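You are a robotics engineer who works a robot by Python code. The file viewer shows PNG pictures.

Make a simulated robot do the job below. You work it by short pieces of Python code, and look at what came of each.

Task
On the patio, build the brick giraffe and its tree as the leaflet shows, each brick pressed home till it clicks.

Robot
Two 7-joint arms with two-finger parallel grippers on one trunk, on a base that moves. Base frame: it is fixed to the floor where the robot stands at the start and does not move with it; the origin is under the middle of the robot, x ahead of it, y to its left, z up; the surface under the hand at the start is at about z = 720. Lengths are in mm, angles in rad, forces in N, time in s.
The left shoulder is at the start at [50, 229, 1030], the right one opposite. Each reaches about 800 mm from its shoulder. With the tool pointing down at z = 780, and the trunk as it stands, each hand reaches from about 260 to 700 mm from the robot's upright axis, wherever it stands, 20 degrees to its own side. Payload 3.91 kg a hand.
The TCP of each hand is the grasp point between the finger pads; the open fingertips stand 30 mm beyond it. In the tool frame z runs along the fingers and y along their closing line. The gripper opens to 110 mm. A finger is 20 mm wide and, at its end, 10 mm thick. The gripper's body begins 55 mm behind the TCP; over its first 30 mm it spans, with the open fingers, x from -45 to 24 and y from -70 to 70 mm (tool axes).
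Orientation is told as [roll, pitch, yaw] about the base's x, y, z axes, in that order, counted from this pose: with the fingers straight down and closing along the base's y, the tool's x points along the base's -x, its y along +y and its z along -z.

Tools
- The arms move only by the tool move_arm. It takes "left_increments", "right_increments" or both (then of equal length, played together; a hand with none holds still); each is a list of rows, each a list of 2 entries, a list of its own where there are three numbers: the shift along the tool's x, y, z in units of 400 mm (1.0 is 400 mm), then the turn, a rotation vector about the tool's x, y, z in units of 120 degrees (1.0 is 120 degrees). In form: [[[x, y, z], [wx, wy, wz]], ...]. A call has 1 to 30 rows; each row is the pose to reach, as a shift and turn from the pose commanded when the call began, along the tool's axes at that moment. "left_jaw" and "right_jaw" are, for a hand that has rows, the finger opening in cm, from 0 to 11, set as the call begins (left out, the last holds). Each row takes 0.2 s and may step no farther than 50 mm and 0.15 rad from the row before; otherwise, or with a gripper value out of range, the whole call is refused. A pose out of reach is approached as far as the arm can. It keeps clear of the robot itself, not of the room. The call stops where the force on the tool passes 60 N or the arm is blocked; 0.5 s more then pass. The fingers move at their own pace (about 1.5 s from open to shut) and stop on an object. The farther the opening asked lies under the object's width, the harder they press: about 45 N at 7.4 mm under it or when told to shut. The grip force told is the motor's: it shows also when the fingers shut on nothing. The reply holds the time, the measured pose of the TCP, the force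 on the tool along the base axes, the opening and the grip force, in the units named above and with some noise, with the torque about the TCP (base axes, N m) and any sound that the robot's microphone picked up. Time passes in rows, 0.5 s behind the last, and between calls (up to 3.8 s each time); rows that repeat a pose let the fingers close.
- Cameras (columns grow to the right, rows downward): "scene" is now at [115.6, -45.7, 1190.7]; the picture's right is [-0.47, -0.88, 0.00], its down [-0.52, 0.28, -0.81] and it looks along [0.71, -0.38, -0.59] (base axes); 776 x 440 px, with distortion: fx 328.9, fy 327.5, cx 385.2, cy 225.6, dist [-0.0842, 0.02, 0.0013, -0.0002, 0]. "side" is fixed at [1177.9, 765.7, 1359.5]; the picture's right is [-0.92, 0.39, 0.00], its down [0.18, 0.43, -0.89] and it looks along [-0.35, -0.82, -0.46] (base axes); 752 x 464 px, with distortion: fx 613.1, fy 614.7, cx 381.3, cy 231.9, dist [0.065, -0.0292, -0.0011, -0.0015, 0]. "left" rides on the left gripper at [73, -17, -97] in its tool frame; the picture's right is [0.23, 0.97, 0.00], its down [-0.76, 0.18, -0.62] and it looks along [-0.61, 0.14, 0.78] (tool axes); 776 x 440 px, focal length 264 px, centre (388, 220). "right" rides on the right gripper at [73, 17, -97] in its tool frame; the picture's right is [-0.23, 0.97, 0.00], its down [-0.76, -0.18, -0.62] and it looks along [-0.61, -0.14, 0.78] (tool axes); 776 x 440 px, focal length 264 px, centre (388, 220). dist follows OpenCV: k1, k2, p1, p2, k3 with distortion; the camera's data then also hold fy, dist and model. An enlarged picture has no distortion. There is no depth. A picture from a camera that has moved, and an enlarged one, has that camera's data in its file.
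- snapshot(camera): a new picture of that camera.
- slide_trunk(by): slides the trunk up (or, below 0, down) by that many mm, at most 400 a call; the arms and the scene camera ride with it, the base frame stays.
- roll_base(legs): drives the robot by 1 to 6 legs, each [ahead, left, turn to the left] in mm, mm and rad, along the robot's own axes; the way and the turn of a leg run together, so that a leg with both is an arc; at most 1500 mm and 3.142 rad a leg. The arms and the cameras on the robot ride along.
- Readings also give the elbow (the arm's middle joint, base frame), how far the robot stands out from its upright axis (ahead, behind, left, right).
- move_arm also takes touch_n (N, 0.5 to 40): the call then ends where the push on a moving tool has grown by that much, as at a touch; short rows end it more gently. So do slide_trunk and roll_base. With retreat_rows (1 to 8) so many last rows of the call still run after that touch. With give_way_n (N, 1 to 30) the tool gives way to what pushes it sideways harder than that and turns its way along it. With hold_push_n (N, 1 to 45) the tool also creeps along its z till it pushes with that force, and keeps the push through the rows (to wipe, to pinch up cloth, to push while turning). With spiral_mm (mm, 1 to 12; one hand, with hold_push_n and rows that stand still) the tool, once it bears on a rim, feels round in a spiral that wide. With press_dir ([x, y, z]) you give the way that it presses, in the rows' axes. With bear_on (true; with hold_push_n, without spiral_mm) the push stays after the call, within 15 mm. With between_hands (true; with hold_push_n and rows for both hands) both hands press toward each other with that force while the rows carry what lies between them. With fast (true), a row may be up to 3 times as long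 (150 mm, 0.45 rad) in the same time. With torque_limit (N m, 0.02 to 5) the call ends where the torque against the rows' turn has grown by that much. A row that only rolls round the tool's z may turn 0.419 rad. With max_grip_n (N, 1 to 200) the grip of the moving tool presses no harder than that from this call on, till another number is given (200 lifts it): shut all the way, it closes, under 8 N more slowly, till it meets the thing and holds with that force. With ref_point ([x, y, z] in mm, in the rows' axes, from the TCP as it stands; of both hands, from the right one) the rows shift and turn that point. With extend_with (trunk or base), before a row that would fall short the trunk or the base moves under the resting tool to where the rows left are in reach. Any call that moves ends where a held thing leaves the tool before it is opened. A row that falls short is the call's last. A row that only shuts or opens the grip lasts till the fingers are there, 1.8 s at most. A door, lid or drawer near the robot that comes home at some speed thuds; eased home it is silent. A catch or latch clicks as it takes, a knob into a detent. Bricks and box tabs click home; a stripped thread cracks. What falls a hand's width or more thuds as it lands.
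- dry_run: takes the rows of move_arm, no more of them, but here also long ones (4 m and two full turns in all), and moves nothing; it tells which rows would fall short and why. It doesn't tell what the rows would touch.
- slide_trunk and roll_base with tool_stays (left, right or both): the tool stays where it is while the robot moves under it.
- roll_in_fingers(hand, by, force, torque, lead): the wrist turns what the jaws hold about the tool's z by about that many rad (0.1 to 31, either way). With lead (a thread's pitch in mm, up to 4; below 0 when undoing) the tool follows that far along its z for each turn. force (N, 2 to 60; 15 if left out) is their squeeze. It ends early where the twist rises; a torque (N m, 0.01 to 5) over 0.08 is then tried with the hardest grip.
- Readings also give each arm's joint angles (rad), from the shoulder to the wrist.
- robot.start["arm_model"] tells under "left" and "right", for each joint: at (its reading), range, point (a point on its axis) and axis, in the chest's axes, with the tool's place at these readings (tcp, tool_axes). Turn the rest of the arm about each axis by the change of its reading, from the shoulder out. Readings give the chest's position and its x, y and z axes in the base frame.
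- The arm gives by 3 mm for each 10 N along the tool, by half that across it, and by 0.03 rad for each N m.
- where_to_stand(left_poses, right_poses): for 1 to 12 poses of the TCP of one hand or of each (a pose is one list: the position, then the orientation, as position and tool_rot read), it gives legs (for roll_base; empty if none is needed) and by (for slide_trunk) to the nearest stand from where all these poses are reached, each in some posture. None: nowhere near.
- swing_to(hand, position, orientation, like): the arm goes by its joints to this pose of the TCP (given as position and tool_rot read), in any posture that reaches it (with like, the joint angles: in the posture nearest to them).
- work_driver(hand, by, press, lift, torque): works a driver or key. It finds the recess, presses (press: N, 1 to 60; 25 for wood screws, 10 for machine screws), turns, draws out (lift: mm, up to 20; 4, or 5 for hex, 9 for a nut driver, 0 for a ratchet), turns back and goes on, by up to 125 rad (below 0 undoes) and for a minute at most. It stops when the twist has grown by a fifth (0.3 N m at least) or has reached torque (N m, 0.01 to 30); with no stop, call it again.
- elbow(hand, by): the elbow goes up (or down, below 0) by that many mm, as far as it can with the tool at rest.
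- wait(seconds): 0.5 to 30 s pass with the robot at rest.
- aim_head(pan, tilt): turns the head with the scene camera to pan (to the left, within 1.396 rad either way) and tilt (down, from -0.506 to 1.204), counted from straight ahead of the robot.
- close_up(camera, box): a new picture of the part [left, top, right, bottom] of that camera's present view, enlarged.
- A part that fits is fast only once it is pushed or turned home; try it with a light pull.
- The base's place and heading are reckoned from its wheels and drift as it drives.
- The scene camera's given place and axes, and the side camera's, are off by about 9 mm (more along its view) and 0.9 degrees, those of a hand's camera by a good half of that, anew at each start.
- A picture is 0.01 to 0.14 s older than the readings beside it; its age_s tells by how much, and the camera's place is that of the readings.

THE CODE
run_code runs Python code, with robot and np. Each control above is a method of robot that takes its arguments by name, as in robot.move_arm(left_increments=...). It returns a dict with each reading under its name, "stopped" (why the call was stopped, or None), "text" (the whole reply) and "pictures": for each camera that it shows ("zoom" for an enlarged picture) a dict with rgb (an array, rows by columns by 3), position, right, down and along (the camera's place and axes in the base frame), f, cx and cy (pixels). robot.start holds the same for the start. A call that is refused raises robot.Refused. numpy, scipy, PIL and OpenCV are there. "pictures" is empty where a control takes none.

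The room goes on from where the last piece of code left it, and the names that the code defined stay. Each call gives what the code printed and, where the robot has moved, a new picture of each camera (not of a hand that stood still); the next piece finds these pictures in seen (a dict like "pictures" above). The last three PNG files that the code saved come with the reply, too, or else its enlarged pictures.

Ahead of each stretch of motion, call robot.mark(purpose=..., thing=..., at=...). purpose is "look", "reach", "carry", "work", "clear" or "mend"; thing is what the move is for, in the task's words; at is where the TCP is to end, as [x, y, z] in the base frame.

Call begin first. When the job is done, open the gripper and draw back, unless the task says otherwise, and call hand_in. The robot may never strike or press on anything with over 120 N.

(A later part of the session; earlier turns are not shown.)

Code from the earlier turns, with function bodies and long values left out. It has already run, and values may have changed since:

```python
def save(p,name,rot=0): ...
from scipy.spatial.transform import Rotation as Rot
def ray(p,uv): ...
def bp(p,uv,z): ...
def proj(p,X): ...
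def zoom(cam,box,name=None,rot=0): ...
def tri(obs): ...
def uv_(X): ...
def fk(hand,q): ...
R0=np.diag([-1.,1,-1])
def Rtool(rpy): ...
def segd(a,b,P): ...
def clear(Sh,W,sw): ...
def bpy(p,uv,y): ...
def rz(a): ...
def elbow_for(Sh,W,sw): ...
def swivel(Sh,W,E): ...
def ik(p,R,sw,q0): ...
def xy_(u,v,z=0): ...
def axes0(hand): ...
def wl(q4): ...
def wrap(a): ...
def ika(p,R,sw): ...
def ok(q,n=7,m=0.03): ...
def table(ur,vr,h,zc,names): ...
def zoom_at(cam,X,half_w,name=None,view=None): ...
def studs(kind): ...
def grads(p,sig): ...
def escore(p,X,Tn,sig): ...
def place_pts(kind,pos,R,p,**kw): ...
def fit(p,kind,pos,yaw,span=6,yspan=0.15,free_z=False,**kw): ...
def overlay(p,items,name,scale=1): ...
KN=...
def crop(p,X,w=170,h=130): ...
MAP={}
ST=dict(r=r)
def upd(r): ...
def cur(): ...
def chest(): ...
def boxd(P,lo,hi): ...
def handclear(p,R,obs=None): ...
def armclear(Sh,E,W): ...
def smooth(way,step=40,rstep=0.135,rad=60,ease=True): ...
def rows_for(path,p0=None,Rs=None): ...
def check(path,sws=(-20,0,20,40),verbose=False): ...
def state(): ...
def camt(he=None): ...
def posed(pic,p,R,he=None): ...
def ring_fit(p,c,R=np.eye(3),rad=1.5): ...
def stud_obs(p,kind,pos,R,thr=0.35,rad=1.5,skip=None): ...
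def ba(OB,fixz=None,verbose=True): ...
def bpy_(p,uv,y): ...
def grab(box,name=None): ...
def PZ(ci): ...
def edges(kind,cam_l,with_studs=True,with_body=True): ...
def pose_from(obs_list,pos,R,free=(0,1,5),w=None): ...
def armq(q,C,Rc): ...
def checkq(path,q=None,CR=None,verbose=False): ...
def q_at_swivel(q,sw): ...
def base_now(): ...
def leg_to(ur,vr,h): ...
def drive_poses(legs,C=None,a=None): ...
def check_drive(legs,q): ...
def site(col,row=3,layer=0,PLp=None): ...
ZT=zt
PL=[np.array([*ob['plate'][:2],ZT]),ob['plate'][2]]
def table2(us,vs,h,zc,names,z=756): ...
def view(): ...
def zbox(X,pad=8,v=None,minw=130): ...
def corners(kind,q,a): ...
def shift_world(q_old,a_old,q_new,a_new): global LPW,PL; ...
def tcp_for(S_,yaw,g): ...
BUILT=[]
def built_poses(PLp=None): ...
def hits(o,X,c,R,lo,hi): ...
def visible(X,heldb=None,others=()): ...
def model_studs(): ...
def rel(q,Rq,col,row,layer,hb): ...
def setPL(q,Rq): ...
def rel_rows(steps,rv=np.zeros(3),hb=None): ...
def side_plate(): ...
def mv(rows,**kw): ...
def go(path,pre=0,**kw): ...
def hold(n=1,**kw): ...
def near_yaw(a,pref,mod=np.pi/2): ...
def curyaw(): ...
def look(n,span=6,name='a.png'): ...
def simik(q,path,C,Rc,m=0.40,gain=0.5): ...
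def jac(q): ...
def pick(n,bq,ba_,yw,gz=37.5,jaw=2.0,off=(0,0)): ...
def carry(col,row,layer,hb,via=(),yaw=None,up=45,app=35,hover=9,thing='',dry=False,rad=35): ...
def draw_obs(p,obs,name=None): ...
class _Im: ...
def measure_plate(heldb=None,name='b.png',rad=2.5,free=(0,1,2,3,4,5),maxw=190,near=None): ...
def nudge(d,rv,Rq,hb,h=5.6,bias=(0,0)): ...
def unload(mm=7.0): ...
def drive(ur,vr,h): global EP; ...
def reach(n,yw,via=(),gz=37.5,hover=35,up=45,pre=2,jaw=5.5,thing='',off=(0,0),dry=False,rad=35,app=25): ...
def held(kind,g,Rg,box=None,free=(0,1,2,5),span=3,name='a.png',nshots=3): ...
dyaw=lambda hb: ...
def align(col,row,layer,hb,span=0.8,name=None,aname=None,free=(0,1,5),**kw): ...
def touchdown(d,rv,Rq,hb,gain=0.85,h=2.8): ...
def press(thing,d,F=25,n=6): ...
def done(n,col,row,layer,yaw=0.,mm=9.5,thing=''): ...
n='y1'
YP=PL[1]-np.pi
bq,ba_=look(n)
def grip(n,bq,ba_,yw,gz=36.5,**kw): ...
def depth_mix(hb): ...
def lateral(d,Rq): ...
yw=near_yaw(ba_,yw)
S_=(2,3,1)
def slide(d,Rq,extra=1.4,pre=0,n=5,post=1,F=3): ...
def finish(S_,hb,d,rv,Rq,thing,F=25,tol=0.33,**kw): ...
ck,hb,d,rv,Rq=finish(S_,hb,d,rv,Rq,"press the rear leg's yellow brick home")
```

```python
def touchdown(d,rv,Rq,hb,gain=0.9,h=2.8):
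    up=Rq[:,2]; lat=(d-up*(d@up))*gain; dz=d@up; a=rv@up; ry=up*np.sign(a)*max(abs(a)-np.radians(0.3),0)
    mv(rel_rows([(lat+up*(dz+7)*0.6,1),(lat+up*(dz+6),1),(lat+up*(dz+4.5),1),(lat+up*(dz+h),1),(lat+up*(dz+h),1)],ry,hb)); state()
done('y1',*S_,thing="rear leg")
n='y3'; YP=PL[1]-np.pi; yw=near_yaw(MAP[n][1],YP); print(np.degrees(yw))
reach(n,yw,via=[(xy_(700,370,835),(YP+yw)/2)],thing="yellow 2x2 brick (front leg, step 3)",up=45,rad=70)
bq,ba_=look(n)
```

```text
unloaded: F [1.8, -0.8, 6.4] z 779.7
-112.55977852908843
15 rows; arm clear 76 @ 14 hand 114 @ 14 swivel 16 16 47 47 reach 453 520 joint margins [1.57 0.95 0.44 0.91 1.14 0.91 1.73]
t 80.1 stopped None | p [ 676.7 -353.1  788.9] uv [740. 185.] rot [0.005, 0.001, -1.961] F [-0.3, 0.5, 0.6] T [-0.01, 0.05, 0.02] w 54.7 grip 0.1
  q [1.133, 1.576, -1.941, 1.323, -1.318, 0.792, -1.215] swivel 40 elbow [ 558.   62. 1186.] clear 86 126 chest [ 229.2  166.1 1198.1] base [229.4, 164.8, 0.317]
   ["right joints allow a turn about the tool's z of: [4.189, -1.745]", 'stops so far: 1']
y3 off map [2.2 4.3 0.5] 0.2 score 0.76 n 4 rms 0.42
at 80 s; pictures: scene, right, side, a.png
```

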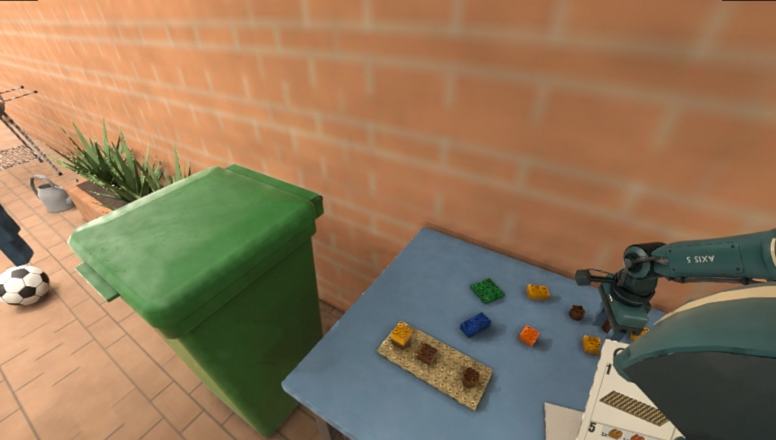

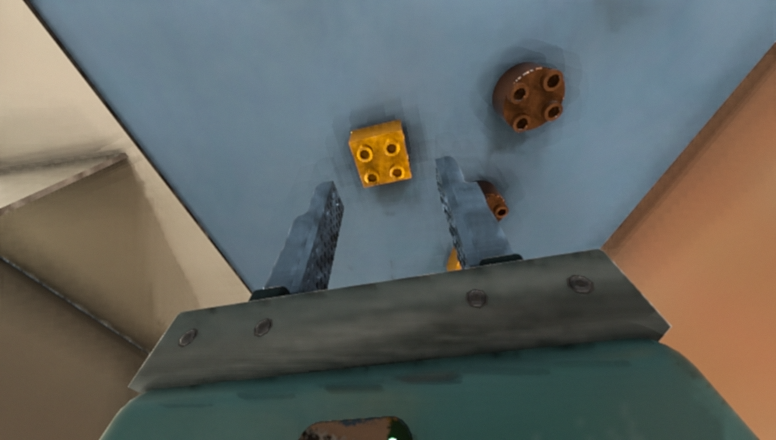

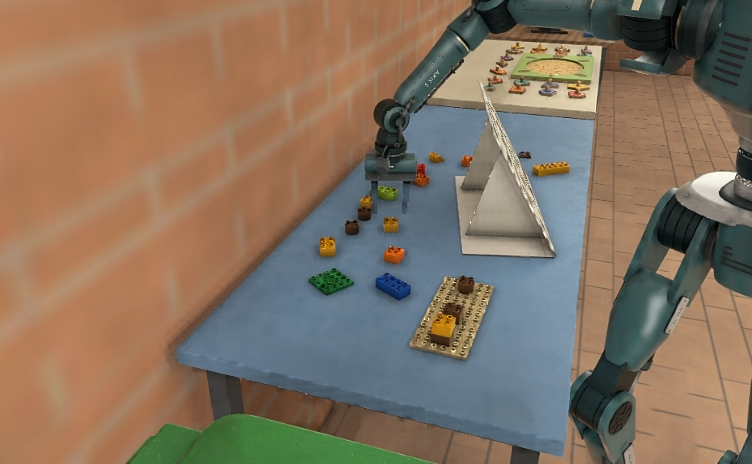

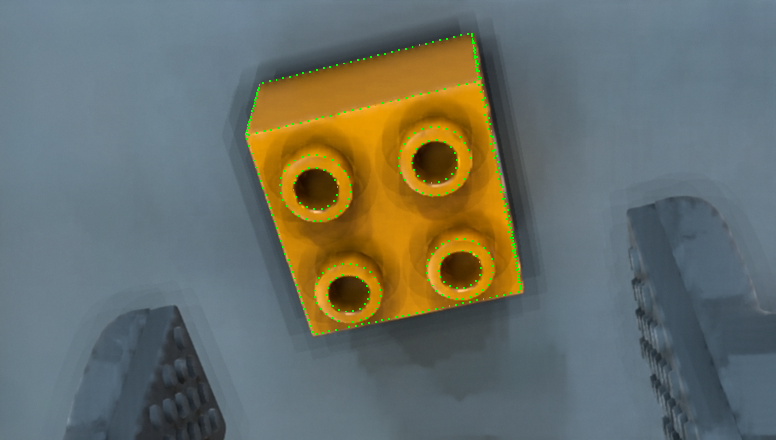

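```python
q2,a2=look('rd2',name='c.png'); dlt=q2-MAP['rd2'][0]; MAP['rd2']=(np.r_[q2[:2],ZT],a2)
for m_ in ('rd3','y4','lime','y23'): MAP[m_]=(MAP[m_][0]+dlt*[1,1,0],MAP[m_][1])
def place(S_,hb,via,thing,F=25,yaw=None,up=50,rad=70,app=35,auto=True,**kw):
    carry(*S_,hb,via=via,up=up,yaw=(PL[1]-np.pi if yaw is None else yaw)-dyaw(hb),thing=thing,rad=rad,app=app)
    hb=depth_mix(hb); hb,d,rv,Rq=align(*S_,hb,name='b.png',**kw); ck=False
    if lateral(d,Rq)<4.5 and -13<d[2]<-5.5 and auto:
        touchdown(d,rv,Rq,hb); hb,d,rv,Rq=align(*S_,hb,**kw)
        if lateral(d,Rq)<1.8: ck,hb,d,rv,Rq=finish(S_,hb,d,rv,Rq,'press home: '+thing,F,**kw)
    return ck,hb,d,rv,Rq
yw=near_yaw(ba_,yw); hb=grip(n,bq,ba_,yw)
S_=(6,3,1)
ck,hb,d,rv,Rq=place(S_,hb,[(xy_(690,370,835),(YP+yw)/2)],"yellow 2x2 brick on the front hoof")
```

```text
rd2 off map [ 2.2  3.9 -0.2] 0.4 score 0.67 n 4 rms 0.12
t 82.0 stopped None | p [ 679.8 -344.6  756.7] uv [737. 194.] rot [0.003, 0.001, -1.961] F [0.5, -0.4, -0.2] T [-0.03, 0.01, 0.0] w 30.4 grip 44.8
  q [1.063, 1.485, -1.974, 1.251, -1.244, 0.703, -1.234] swivel 45 elbow [ 570.   84. 1169.] clear 76 110 chest [ 229.2  166.1 1198.1] base [229.4, 164.8, 0.317]
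   ["right joints allow a turn about the tool's z of: [4.189, -1.745]", 'stops so far: 1']
by kinematics [-3.22 -0.   37.78]
held [-2.12  0.23 37.37] rpy [ 0.    0.   89.97] n 4 rms 0.4
15 rows; arm clear 72 @ 14 hand 106 @ 5 swivel 41 12 41 14 reach 418 509 joint margins [1.67 0.98 0.62 0.75 0.99 0.88 1.8 ]
t 85.4 stopped None | p [715.1  17.2 787.6] uv [523. 488.] rot [0.002, 0.0, -2.331] F [1.0, -0.3, 0.6] T [-0.01, -0.04, -0.02] w 30.4 grip 45.0
  q [1.208, 0.984, -1.81, 1.716, -1.881, 1.077, 0.347] swivel 12 elbow [ 586.  233. 1124.] clear 70 182 chest [ 229.7  166.  1197.8] base [229.4, 164.8, 0.317]
   ["right joints allow a turn about the tool's z of: [2.618, -3.316]", 'stops so far: 1']
held [-2.11  0.25 37.47] rpy [ 0.    0.   90.13] n 4 rms 0.49
held [-2.08  0.25 37.42] rpy [ 0.    0.   90.07] n 4 rms 0.55
plate moved [ 1.46  0.68 -0.41] yaw -0.05 tilt [-0.05 -0.15] n 70 rms 0.42 {3: (6, [-0.02, 0.02])}
to site (plate axes) [ 4.09 -3.28 -6.53] turn left (deg, plate axes) [ 0.07 -0.15 -0.3 ]
at 85 s; pictures: scene, right, side, c.png, a.png, b.png
```

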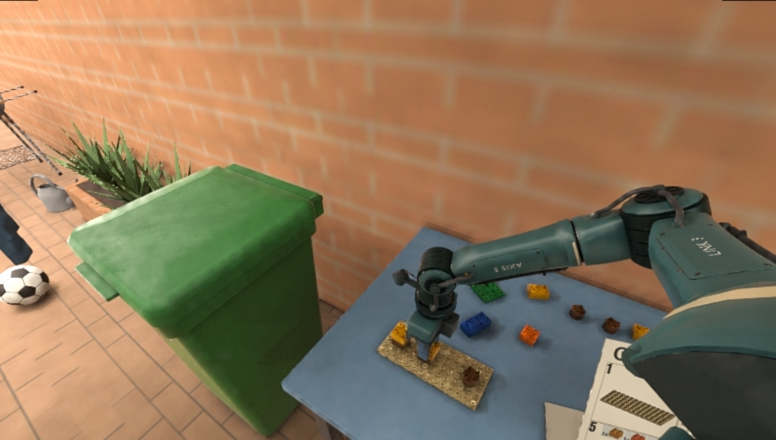

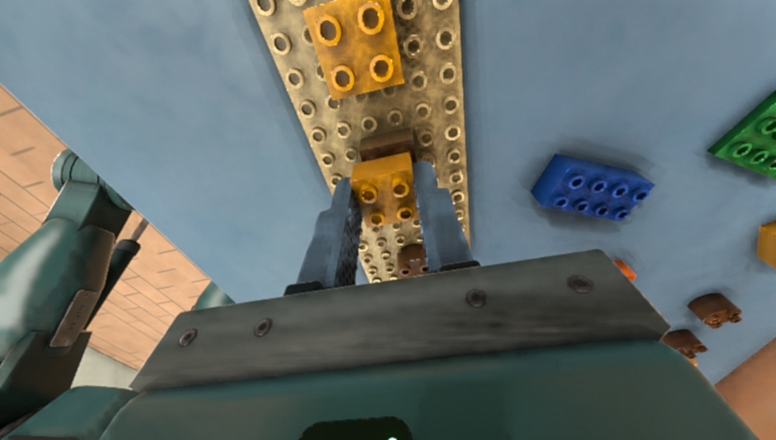

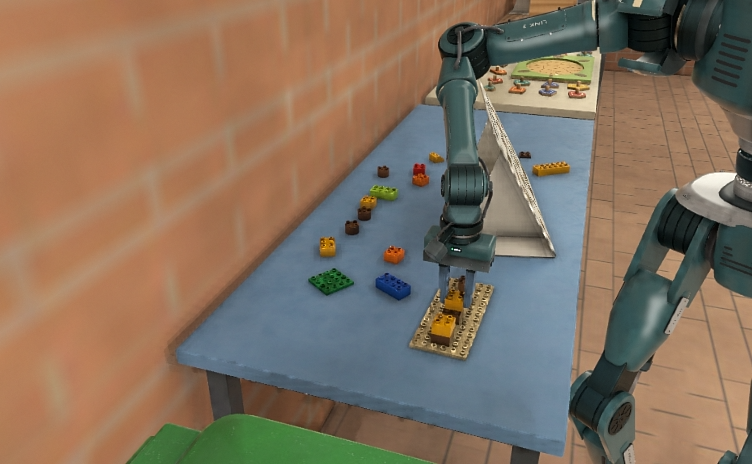

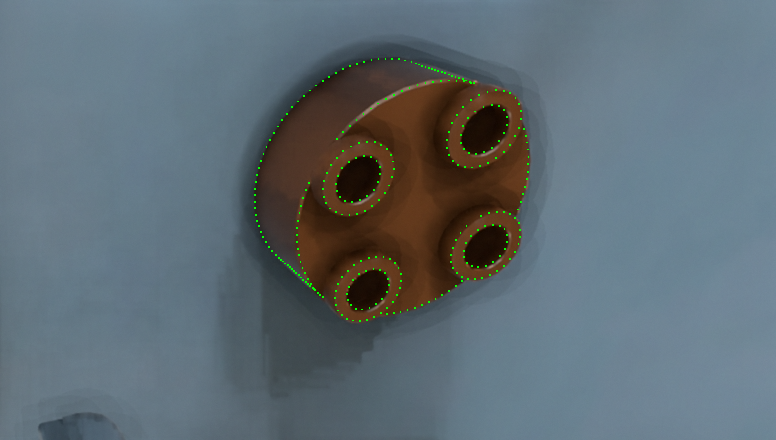

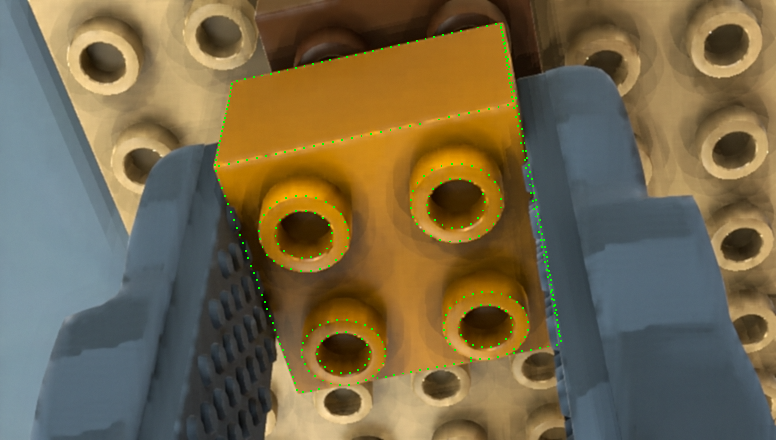

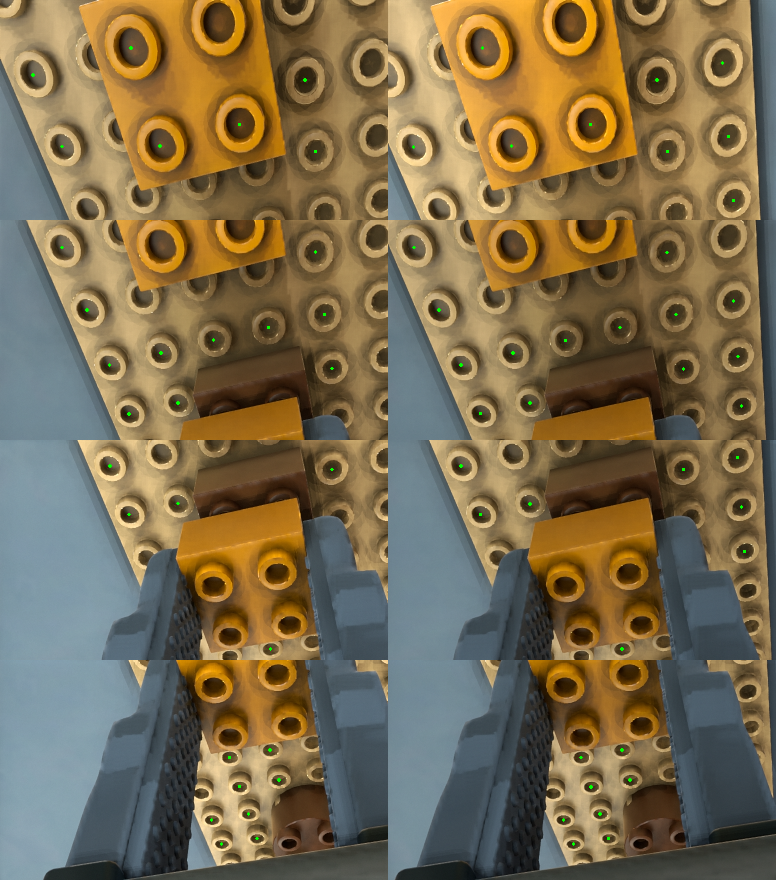

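```python
touchdown(d,rv,Rq,hb,gain=0.95); hb,d,rv,Rq=align(*S_,hb)
if lateral(d,Rq)<1.8: ck,hb,d,rv,Rq=finish(S_,hb,d,rv,Rq,"press the front leg's yellow brick home")
```

```text
t 86.5 stopped None | p [721.7  15.9 786.5] uv [529. 491.] rot [0.002, 0.0, -2.331] F [-0.2, -0.6, 0.9] T [0.0, 0.0, -0.02] w 30.4 grip 45.1
  q [1.204, 0.972, -1.806, 1.686, -1.871, 1.073, 0.328] swivel 13 elbow [ 583.  237. 1126.] clear 73 186 chest [ 229.7  166.  1197.8] base [229.4, 164.8, 0.317]
   ["right joints allow a turn about the tool's z of: [2.618, -3.316]", 'stops so far: 1']
held [-2.07  0.25 37.42] rpy [ 0.    0.   90.05] n 4 rms 0.35
plate moved [ 0.72 -1.51  0.64] yaw 0.03 tilt [-0.09 -0.14] n 75 rms 0.44 {3: (12, [0.01, 0.01])}
to site (plate axes) [-0.12  0.84 -4.36] turn left (deg, plate axes) [ 0.03 -0.14 -0.25]
t 88.1 stopped None | p [720.5  19.7 785.3] uv [526. 493.] rot [0.004, 0.0, -2.329] F [0.7, -0.5, 2.6] T [0.02, -0.05, -0.02] w 30.4 grip 44.2
  q [1.201, 0.97, -1.806, 1.689, -1.878, 1.072, 0.337] swivel 13 elbow [ 584.  238. 1125.] clear 72 187 chest [ 229.6  166.  1197.8] base [229.4, 164.8, 0.317]
   ["right joints allow a turn about the tool's z of: [2.618, -3.316]", 'stops so far: 1']
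held [-2.1   0.24 37.42] rpy [ 0.  0. 90.] n 4 rms 0.48
plate moved [-0.38  3.22  0.56] yaw 0.25 tilt [-0.09 -0.09] n 70 rms 0.52 {3: (12, [-0.01, 0.01])}
to site (plate axes) [ 0.08 -0.02 -3.26] turn left (deg, plate axes) [ 0.14 -0.09 -0.06]
t 89.5 stopped None | p [720.9  17.9 781.5] uv [527. 492.] rot [0.004, -0.002, -2.331] F [-4.2, -5.9, 24.0] T [-0.07, 0.12, 0.03] w 30.4 grip 45.5
  q [1.192, 0.96, -1.803, 1.672, -1.876, 1.066, 0.33] swivel 13 elbow [ 583.  239. 1119.] clear 69 187 chest [ 226.1  166.3 1198.2] base [229.4, 164.8, 0.317]
   ["right joints allow a turn about the tool's z of: [2.793, -3.316]", 'heard: click', 'stops so far: 1']
held [-2.09  0.24 37.42] rpy [ 0.    0.   90.06] n 4 rms 0.5
plate moved [ 0.24 -1.88  0.13] yaw -0.04 tilt [-0.05 -0.04] n 72 rms 0.49 {3: (10, [-0.02, 0.0])}
to site (plate axes) [0.01 0.   0.09] turn left (deg, plate axes) [ 0.18 -0.16 -0.06]
CLICK
at 90 s; pictures: scene, right, side, a.png
```

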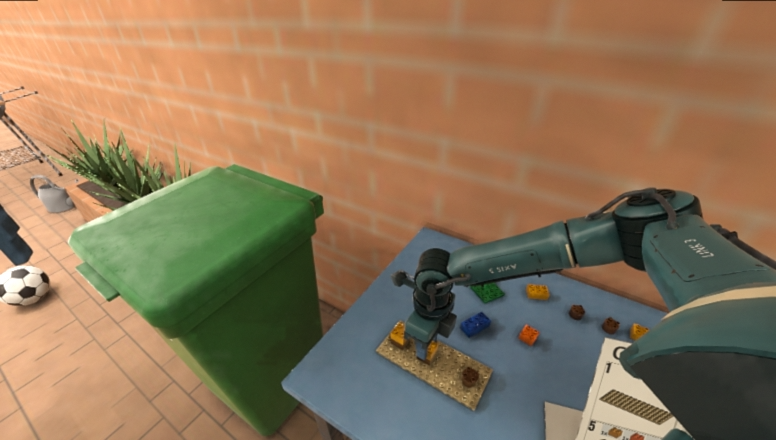

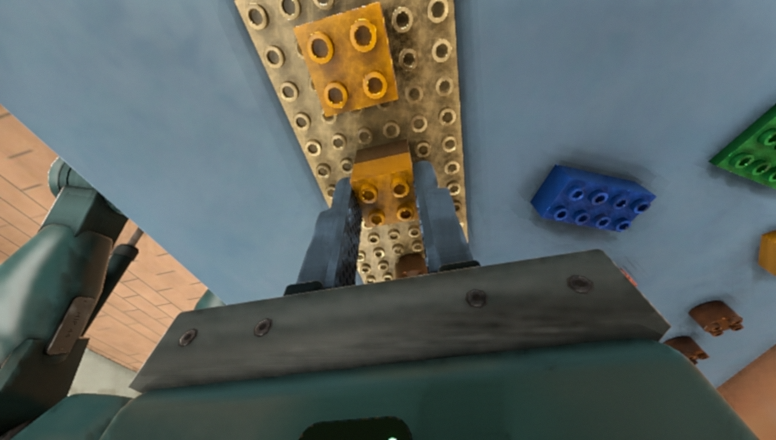

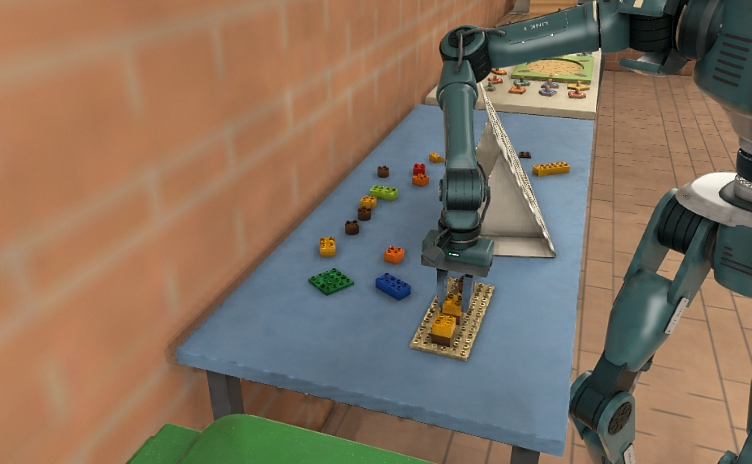

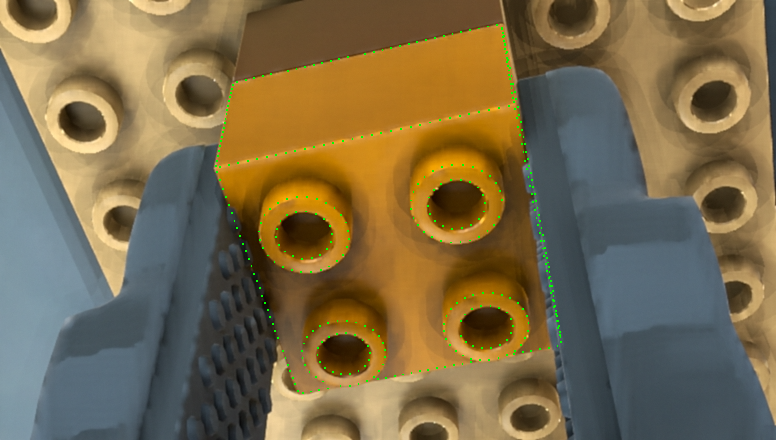

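```python
ST['cp']=cur()[0]
def mv(rows,**kw):
    r=upd(robot.move_arm(right_increments=rows,**kw)); p=cur()[0]
    cp=ST['cp']+ST['cR']@np.array(rows[-1][0])*400
    if 'commanded pose is now' in r['text'] or r['stopped']: ST['cR']=cur()[1]; cp=p.copy()
    else: ST['cR']=ST['cR']@Rot.from_rotvec(np.array(rows[-1][1])*2*np.pi/3).as_matrix()
    if 'hold_push_n' in kw: cp[2]=p[2]-0.38*r['right_force'][2]
    e=p-cp; e[2]-=0.38*r['right_force'][2]*(r['right_force'][2]>2)
    ST['cp']=cp+0.35*e if np.linalg.norm(e)<8 else p.copy()
    return r
def go(path,pre=0,exact=False,**kw):
    p0=cur()[0] if exact else ST['cp']
    rows=[[[0,0,0],[0,0,0]]]*pre+rows_for(path,p0,ST['cR']); assert len(rows)<=30,len(rows)
    return mv(rows,**kw)
def pick(n,bq,ba_,yw,gz=37.5,jaw=2.0,off=(0,0)):
    p0,_=cur(); T=bq+rz(ba_)@np.array([off[0],off[1],gz]); h=p0[2]-T[2]
    path=smooth([(p0,curyaw()),(T+[0,0,h*0.55],yw),(T,yw)],step=18,rad=10)
    go(path,exact=True); hold(1,right_jaw=jaw); state(); p,R=cur()
    g=R0.T@rz(-yw)@(bq-T); g[2]=(g[2]+(R.T@(bq-p))[2])/2
    return g,R0.T@rz(ba_-yw)
ST['cp'][2]-=9.2
carry.__defaults__=((),None,45,35,10.5,'',False,35)
done('y3',*S_,thing="front leg")
n='rd2'; YP=PL[1]-np.pi; yw=near_yaw(MAP[n][1],YP); print(np.degrees(yw))
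reach(n,yw,via=[(xy_(720,390,835),(YP+yw)/2)],thing="round brown brick (trunk, step 3)",up=45,rad=70)
bq,ba_=look(n)
T=bq+[0,0,36.5]; Sx=site(12,3,1)+[0,0,36.5]
Q=checkq(smooth([(cur()[0],yw),(T,yw),(T+[0,0,50],yw),(xy_(690,350,835),(YP+yw)/2),(Sx+[0,0,45],YP),(Sx,YP)],rad=30),verbose=True)
```

```text
unloaded: F [0.0, 0.2, 2.5] z 781.5
-103.3813683226606
14 rows; arm clear 64 @ 13 hand 133 @ 4 swivel 12 12 39 39 reach 424 589 joint margins [1.68 1.2  0.78 0.64 1.01 0.87 1.32]
t 94.5 stopped None | p [ 762.2 -368.1  792.3] uv [814. 231.] rot [-0.003, -0.001, -1.804] F [0.0, -0.2, 0.0] T [0.03, -0.02, -0.02] w 55.0 grip 0.1
  q [0.981, 1.304, -1.669, 0.843, -1.203, 0.983, -1.581] swivel 33 elbow [ 581.  132. 1142.] clear 88 190 chest [ 228.6  165.  1201.9] base [229.4, 164.8, 0.317]
   ["right joints allow a turn about the tool's z of: [4.538, -1.396]", 'stops so far: 1']
rd2 off map [-0.1 -0.3 -0. ] 0.0 score 0.69 n 4 rms 0.18
13 rows; arm clear 25 @ 12 hand 74 @ 7 swivel 35 15 35 17 reach 364 582 joint margins [1.8  1.15 0.8  0.52 0.84 0.92 1.37]
 arm [76, 92, 106, 111, 109, 107, 100, 84, 67, 55, 43, 30, 25] 
 hand [184, 189, 175, 154, 139, 122, 95, 74, 74, 85, 87, 88, 89] 
 sw [35, 33, 29, 26, 23, 21, 19, 18, 17, 16, 15, 17, 17]
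at 95 s; pictures: scene, right, side, a.png
```

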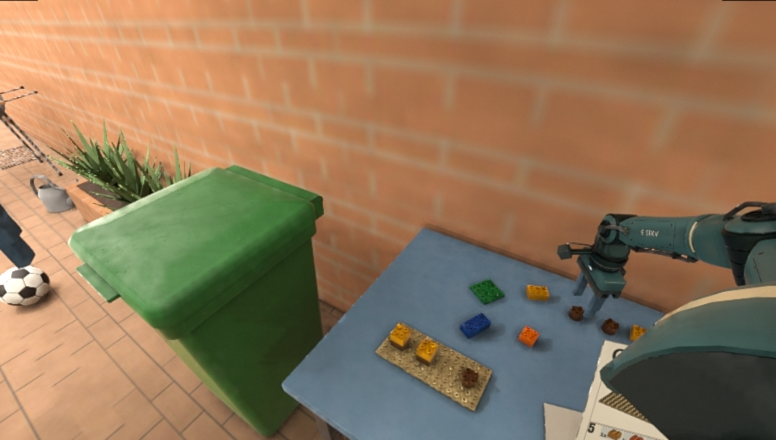

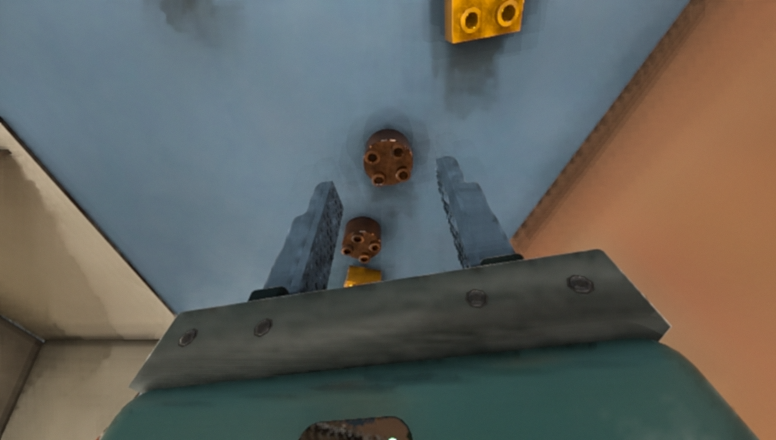

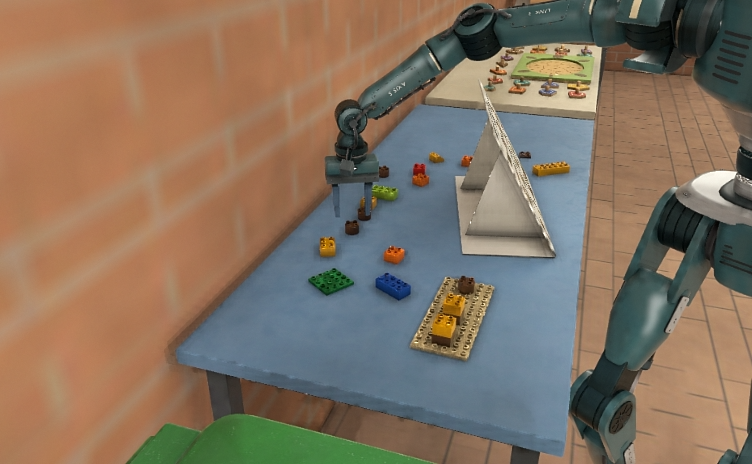

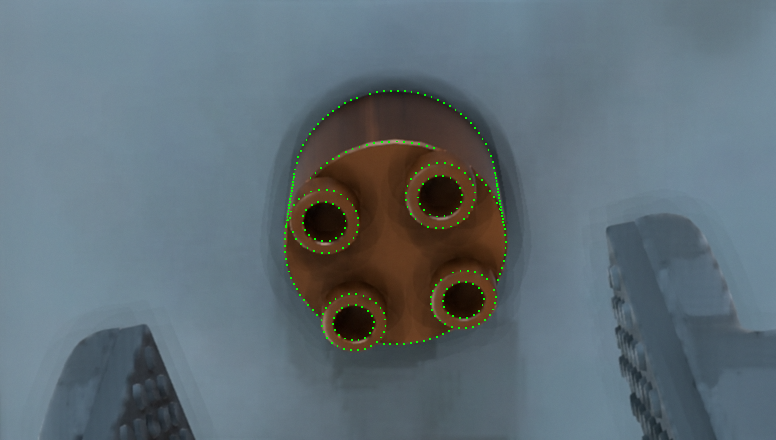

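```python
def elbow_up(by):
    upd(robot.elbow(hand="right",by=by)); state()
elbow_up(35)
bq,ba_=look(n)
q2,a2=look('rd3',name='c.png'); MAP['rd3']=(np.r_[q2[:2],ZT],a2)
yw=near_yaw(ba_,yw); hb=grip(n,bq,ba_,yw)
S_=(12,3,1)
ck,hb,d,rv,Rq=place(S_,hb,[(xy_(690,350,835),(YP+yw)/2)],"second round brick on the trunk")
```

```text
t 95.8 stopped None | p [ 762.5 -367.9  792.2] uv [814. 231.] rot [-0.001, -0.001, -1.804] F [-0.4, 0.1, 0.8] T [0.02, 0.02, -0.02] w 55.0 grip 0.1
  q [1.391, 1.255, -2.342, 0.852, -0.876, 0.871, -1.656] swivel 50 elbow [ 589.  151. 1165.] clear 113 190 chest [ 229.4  165.7 1200. ] base [229.4, 164.8, 0.317]
   ['stops so far: 1']
rd2 off map [ 0.  -0.1  0. ] -0.2 score 0.69 n 4 rms 0.17
rd3 off map [0.5 1.  0.1] -1.4 score 0.67 n 4 rms 0.22
t 97.8 stopped None | p [ 765.6 -366.3  753. ] uv [816. 234.] rot [-0.003, 0.0, -1.804] F [0.3, -0.8, 0.2] T [0.0, -0.04, -0.03] w 30.4 grip 45.2
  q [1.155, 1.154, -2.206, 0.681, -0.756, 0.859, -1.751] swivel 55 elbow [ 585.  175. 1128.] clear 79 178 chest [ 229.3  166.3 1197.6] base [229.4, 164.8, 0.317]
   ["right joints allow a turn about the tool's z of: [4.712, -1.222]", 'stops so far: 1']
by kinematics [ 0.    0.   35.51]
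held [-0.4   0.26 35.13] rpy [ 0.    0.   89.61] n 4 rms 0.25
14 rows; arm clear 38 @ 13 hand 71 @ 7 swivel 51 23 51 26 reach 364 582 joint margins [1.38 1.17 0.34 0.52 0.89 1.01 1.3 ]
t 100.9 stopped None | p [651.2 -52.4 788.9] uv [522. 393.] rot [-0.002, -0.001, -2.321] F [1.0, 0.0, -0.2] T [0.03, -0.01, 0.0] w 30.1 grip 44.4
  q [1.412, 1.208, -2.169, 1.953, -1.96, 0.915, 0.398] swivel 25 elbow [ 591.  169. 1168.] clear 40 88 chest [ 229.4  165.9 1199. ] base [229.4, 164.8, 0.317]
   ["right joints allow a turn about the tool's z of: [2.618, -3.491]", 'stops so far: 1']
held [-0.15  0.33 34.77] rpy [ 0.    0.   89.86] n 4 rms 0.42
held [-0.27  0.32 34.95] rpy [ 0.    0.   89.86] n 4 rms 0.43
plate moved [-1.31  0.82  0.11] yaw -0.0 tilt [ 0.03 -0.12] n 87 rms 0.47 {}
to site (plate axes) [ 0.76 -0.74 -9.98] turn left (deg, plate axes) [-0.08 -0.18 -0.43]
t 102.1 stopped None | p [654.6 -54.  783.4] uv [525. 394.] rot [-0.004, -0.001, -2.321] F [-0.3, -0.9, 2.9] T [-0.01, 0.07, 0.03] w 30.1 grip 44.4
  q [1.398, 1.197, -2.169, 1.932, -1.958, 0.901, 0.393] swivel 26 elbow [ 592.  172. 1165.] clear 40 89 chest [ 229.3  165.9 1199. ] base [229.4, 164.8, 0.317]
   ["right joints allow a turn about the tool's z of: [2.618, -3.491]", 'stops so far: 1']
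held [-0.25  0.31 34.95] rpy [ 0.    0.   89.82] n 4 rms 0.46
plate moved [ 1.58 -0.2   0.31] yaw -0.03 tilt [ 0.27 -0.2 ] n 81 rms 0.51 {}
to site (plate axes) [ 0.47  1.39 -4.39] turn left (deg, plate axes) [ 0.04 -0.26 -0.42]
t 103.6 stopped None | p [651.2 -51.  784.4] uv [521. 394.] rot [-0.001, -0.001, -2.323] F [-1.2, -0.1, 1.3] T [0.02, 0.05, 0.01] w 30.1 grip 44.5
  q [1.393, 1.19, -2.168, 1.937, -1.974, 0.902, 0.414] swivel 26 elbow [ 591.  178. 1165.] clear 40 89 chest [ 229.3  165.9 1199. ] base [229.4, 164.8, 0.317]
   ["right joints allow a turn about the tool's z of: [2.618, -3.491]", 'stops so far: 1']
held [-0.28  0.31 34.95] rpy [ 0.    0.   89.84] n 4 rms 0.4
plate moved [-2.78  1.74  2.2 ] yaw 0.17 tilt [ 0.21 -0.21] n 80 rms 0.44 {}
to site (plate axes) [ 0.01 -0.03 -3.51] turn left (deg, plate axes) [ 0.15 -0.27 -0.16]
t 105.0 stopped None | p [652.6 -51.3 779.1] uv [522. 395.] rot [0.001, -0.001, -2.324] F [-2.7, -4.8, 24.3] T [-0.03, 0.11, 0.02] w 30.2 grip 44.4
  q [1.379, 1.18, -2.164, 1.923, -1.976, 0.895, 0.415] swivel 26 elbow [ 592.  178. 1162.] clear 38 90 chest [ 227.5  166.6 1198.8] base [229.4, 164.8, 0.317]
   ["right joints allow a turn about the tool's z of: [2.618, -3.491]", 'heard: click', 'stops so far: 1']
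held [-0.29  0.31 34.95] rpy [ 0.    0.   89.78] n 4 rms 0.54
plate moved [ 1.47 -0.39  0.24] yaw -0.06 tilt [ 0.29 -0.31] n 72 rms 0.43 {}
to site (plate axes) [-0.02 -0.   -0.31] turn left (deg, plate axes) [ 0.34 -0.36 -0.11]
CLICK
at 105 s; pictures: scene, right, side, c.png, b.png, a.png
```

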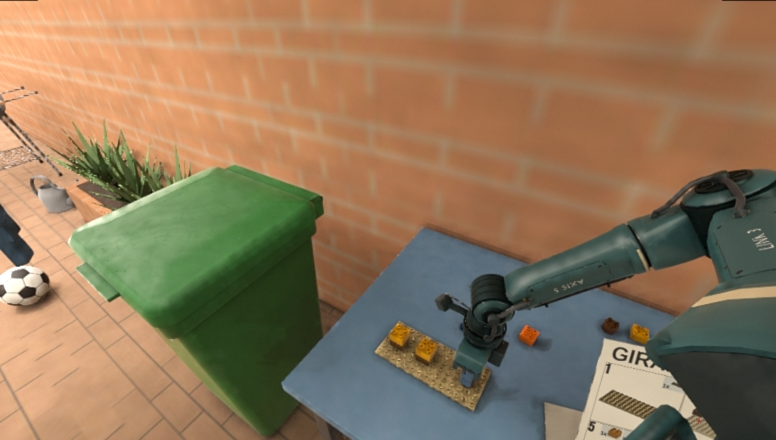

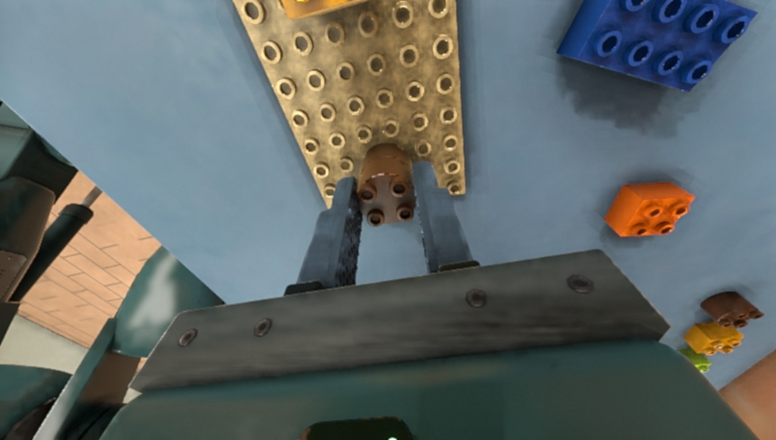

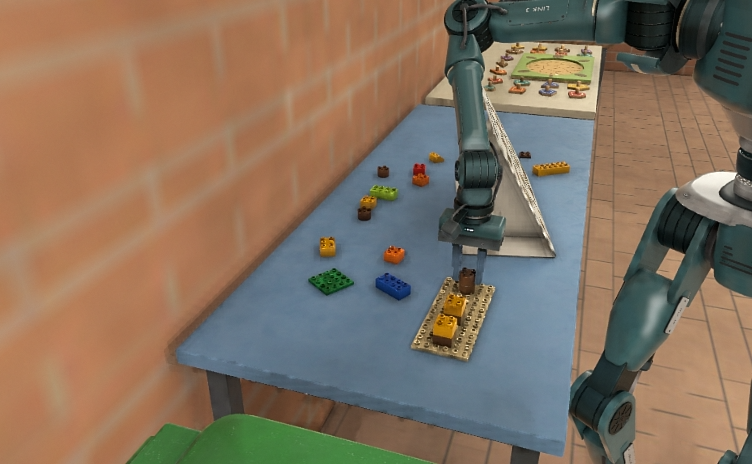

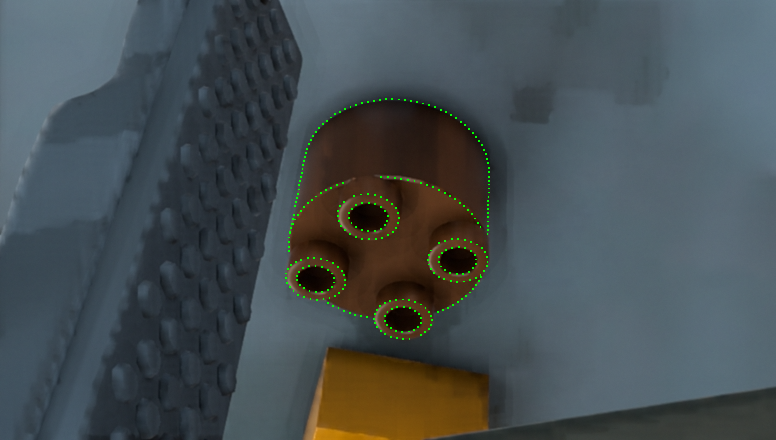

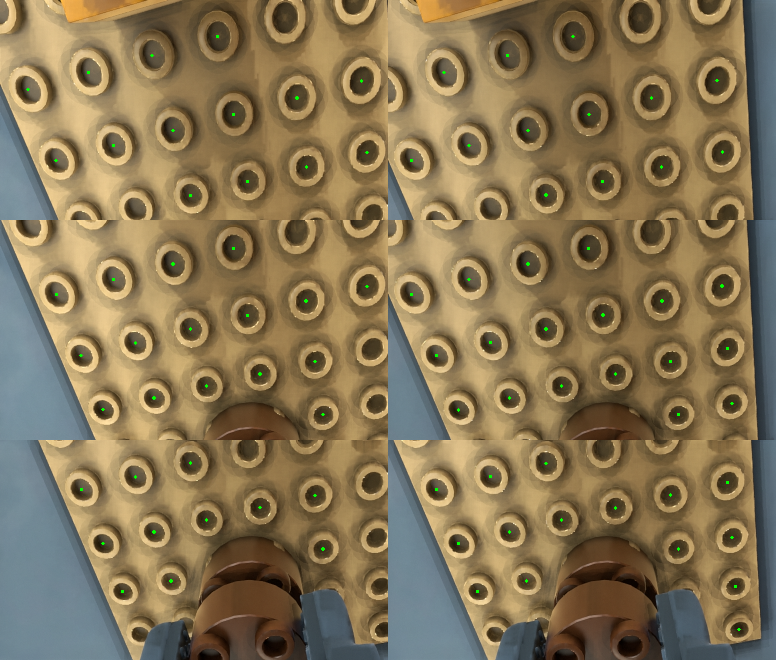

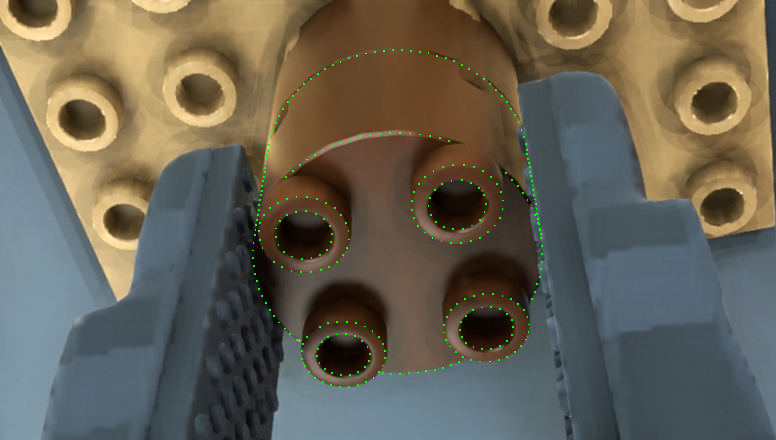

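```python
done('rd2',*S_,thing="second round brick")
n='rd3'; YP=PL[1]-np.pi; yw=near_yaw(MAP[n][1],np.radians(-150)); print(np.degrees(yw))
reach(n,yw,via=[(xy_(700,350,840),(YP+yw)/2)],thing="round brown brick (trunk, step 4)",up=45,rad=70)
bq,ba_=look(n)
T=bq+[0,0,36.5]; Sx=site(12,3,2)+[0,0,36.5]
Q=checkq(smooth([(cur()[0],yw),(T,yw),(T+[0,0,50],yw),(xy_(690,350,850),(YP+yw)/2),(Sx+[0,0,45],YP),(Sx,YP)],rad=30),verbose=True)
```

```text
unloaded: F [-0.4, -0.3, 0.3] z 779.2
-151.55844579528392
14 rows; arm clear 45 @ 0 hand 86 @ 1 swivel 24 22 59 59 reach 370 589 joint margins [1.43 1.07 0.4  0.54 0.91 0.99 1.92]
t 109.6 stopped None | p [ 712.3 -421.2  791.4] uv [812. 158.] rot [0.001, -0.001, -2.648] F [-0.3, 0.8, -0.1] T [0.02, -0.01, -0.04] w 55.1 grip 0.0
  q [1.18, 1.393, -2.105, 0.845, -0.908, 0.878, -0.946] swivel 50 elbow [ 577.  111. 1164.] clear 105 180 chest [ 229.   164.7 1201.2] base [229.4, 164.8, 0.317]
   ["right joints allow a turn about the tool's z of: [4.014, -2.094]", 'stops so far: 1']
rd3 off map [-0.5  0.5  0.1] -0.2 score 0.61 n 4 rms 0.23
14 rows; arm clear 45 @ 13 hand 86 @ 9 swivel 54 19 54 23 reach 353 581 joint margins [1.45 1.06 0.45 0.47 0.9  0.94 1.99]
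 arm [95, 109, 114, 114, 114, 115, 117, 113, 97, 81, 71, 63, 51, 45] 
 hand [188, 176, 161, 147, 133, 119, 109, 100, 87, 86, 86, 88, 89, 89] 
 sw [54, 47, 38, 33, 29, 26, 23, 22, 21, 20, 19, 19, 22, 23]
at 110 s; pictures: scene, right, side, a.png
```

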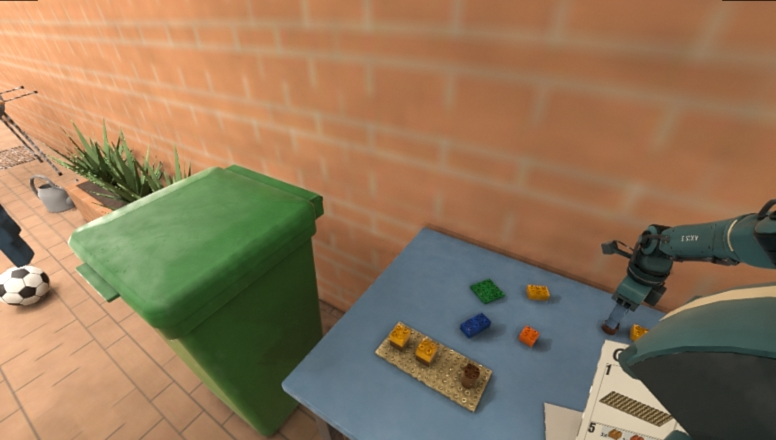

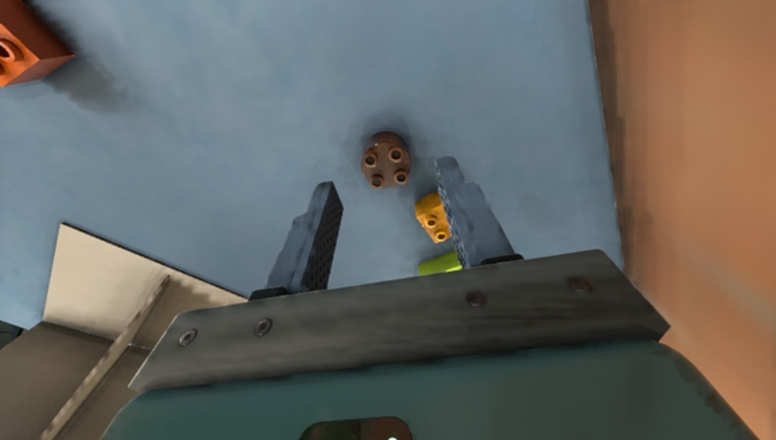

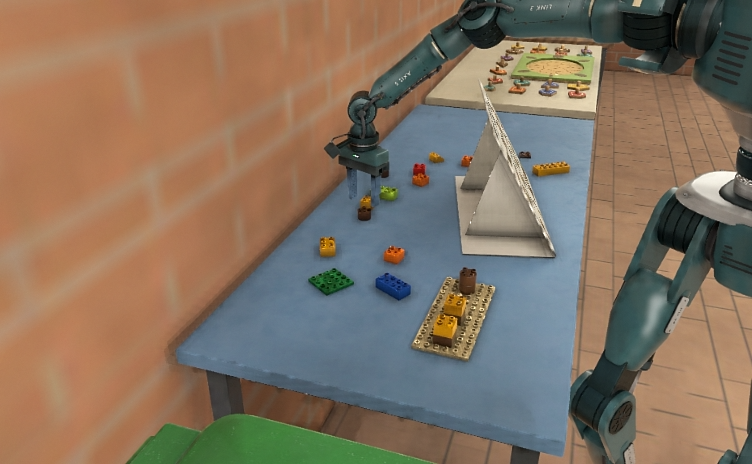

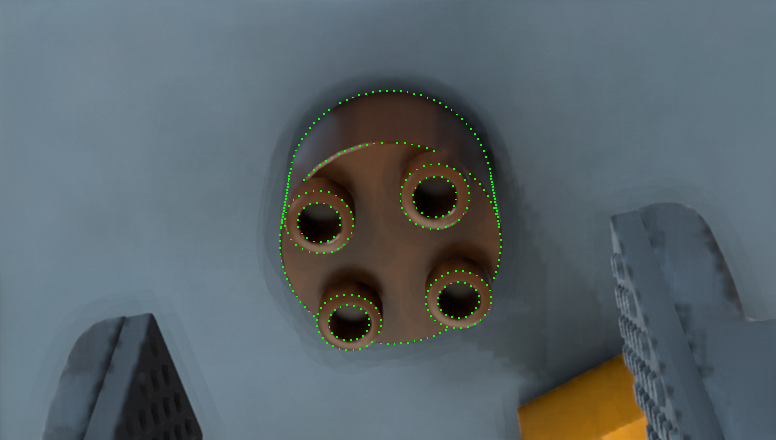

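```python
v=posed(seen['right'],*cur()); print('table back edge',uv_(bp(v,[[588,5],[603,140],[620,270]],ZT)).round(0),'leaflet base corner',uv_(bp(v,[61,223],ZT+2)).round(0))
yw=near_yaw(ba_,yw); hb=grip(n,bq,ba_,yw)
S_=(12,3,2)
ck,hb,d,rv,Rq=place(S_,hb,[(xy_(690,350,850),(YP+yw)/2)],"third round brick on the trunk")
```

```text
table back edge [[941. 168. 718.]
 [939.  86. 718.]
 [937. -70. 718.]] leaflet base corner [559. 254. 720.]
t 111.7 stopped None | p [ 713.2 -421.3  756.6] uv [813. 158.] rot [0.003, -0.001, -2.648] F [0.3, -0.1, 0.0] T [0.02, 0.01, -0.06] w 29.6 grip 43.4
  q [1.0, 1.276, -2.072, 0.682, -0.717, 0.845, -1.058] swivel 55 elbow [ 580.  129. 1135.] clear 81 195 chest [ 229.   164.7 1201.2] base [229.4, 164.8, 0.317]
   ["right joints allow a turn about the tool's z of: [4.189, -1.92]", 'stops so far: 1']
by kinematics [ 0.    0.   37.29]
held [ 0.11  0.28 37.75] rpy [   0.      0.   -179.82] n 4 rms 0.84
15 rows; arm clear 45 @ 14 hand 85 @ 8 swivel 53 19 53 23 reach 353 579 joint margins [1.46 1.06 0.46 0.47 0.9  0.94 2.01]
t 114.9 stopped None | p [650.6 -50.1 811.9] uv [520. 395.] rot [0.002, -0.001, -2.33] F [-0.5, -0.5, -0.3] T [-0.04, 0.0, -0.02] w 29.5 grip 42.4
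  q [1.41, 1.251, -2.101, 2.005, -1.955, 0.991, 0.396] swivel 21 elbow [ 589.  155. 1172.] clear 48 89 chest [ 229.   164.7 1201.3] base [229.4, 164.8, 0.317]
   ["right joints allow a turn about the tool's z of: [2.618, -3.491]", 'stops so far: 1']
held [-0.09  0.13 38.18] rpy [   0.      0.   -179.61] n 4 rms 0.43
held [ 0.04  0.16 37.96] rpy [   0.      0.   -179.65] n 4 rms 0.51
plate moved [-1.51  1.42  1.5 ] yaw -0.03 tilt [ 0.16 -0.24] n 34 rms 0.39 {}
to site (plate axes) [ 0.06 -0.3  -9.53] turn left (deg, plate axes) [ 0.28 -0.3  -0.36]
t 116.0 stopped None | p [652.9 -51.5 807.3] uv [522. 395.] rot [0.002, -0.001, -2.332] F [-0.2, -0.8, 4.2] T [-0.07, 0.02, 0.0] w 29.5 grip 42.2
  q [1.395, 1.239, -2.101, 1.988, -1.96, 0.976, 0.4] swivel 22 elbow [ 591.  160. 1169.] clear 48 89 chest [ 228.6  164.7 1201.4] base [229.4, 164.8, 0.317]
   ["right joints allow a turn about the tool's z of: [2.618, -3.491]", 'stops so far: 1']
held [ 0.04  0.16 37.96] rpy [   0.      0.   -179.61] n 4 rms 0.53
plate moved [ 1.71 -1.35  2.6 ] yaw 0.05 tilt [ 0.22 -0.18] n 91 rms 0.38 {}
to site (plate axes) [-0.23  0.06 -3.76] turn left (deg, plate axes) [ 0.33 -0.24 -0.23]
t 117.4 stopped None | p [651.9 -49.4 800.6] uv [520. 396.] rot [0.002, -0.001, -2.332] F [-3.0, -5.3, 23.7] T [-0.1, 0.15, 0.02] w 29.5 grip 42.6
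  q [1.382, 1.23, -2.098, 1.974, -1.96, 0.969, 0.4] swivel 23 elbow [ 593.  163. 1169.] clear 45 90 chest [ 227.8  166.2 1199.2] base [229.4, 164.8, 0.317]
   ["right joints allow a turn about the tool's z of: [2.618, -3.491]", 'heard: click', 'stops so far: 1']
held [ 0.02  0.17 37.96] rpy [   0.      0.   -179.64] n 4 rms 0.41
plate moved [-1.    2.1  -0.69] yaw 0.03 tilt [ 0.27 -0.28] n 89 rms 0.4 {}
to site (plate axes) [-0.27 -0.01 -0.48] turn left (deg, plate axes) [ 0.38 -0.34 -0.17]
CLICK
at 117 s; pictures: scene, right, side, b.png, a.png
```

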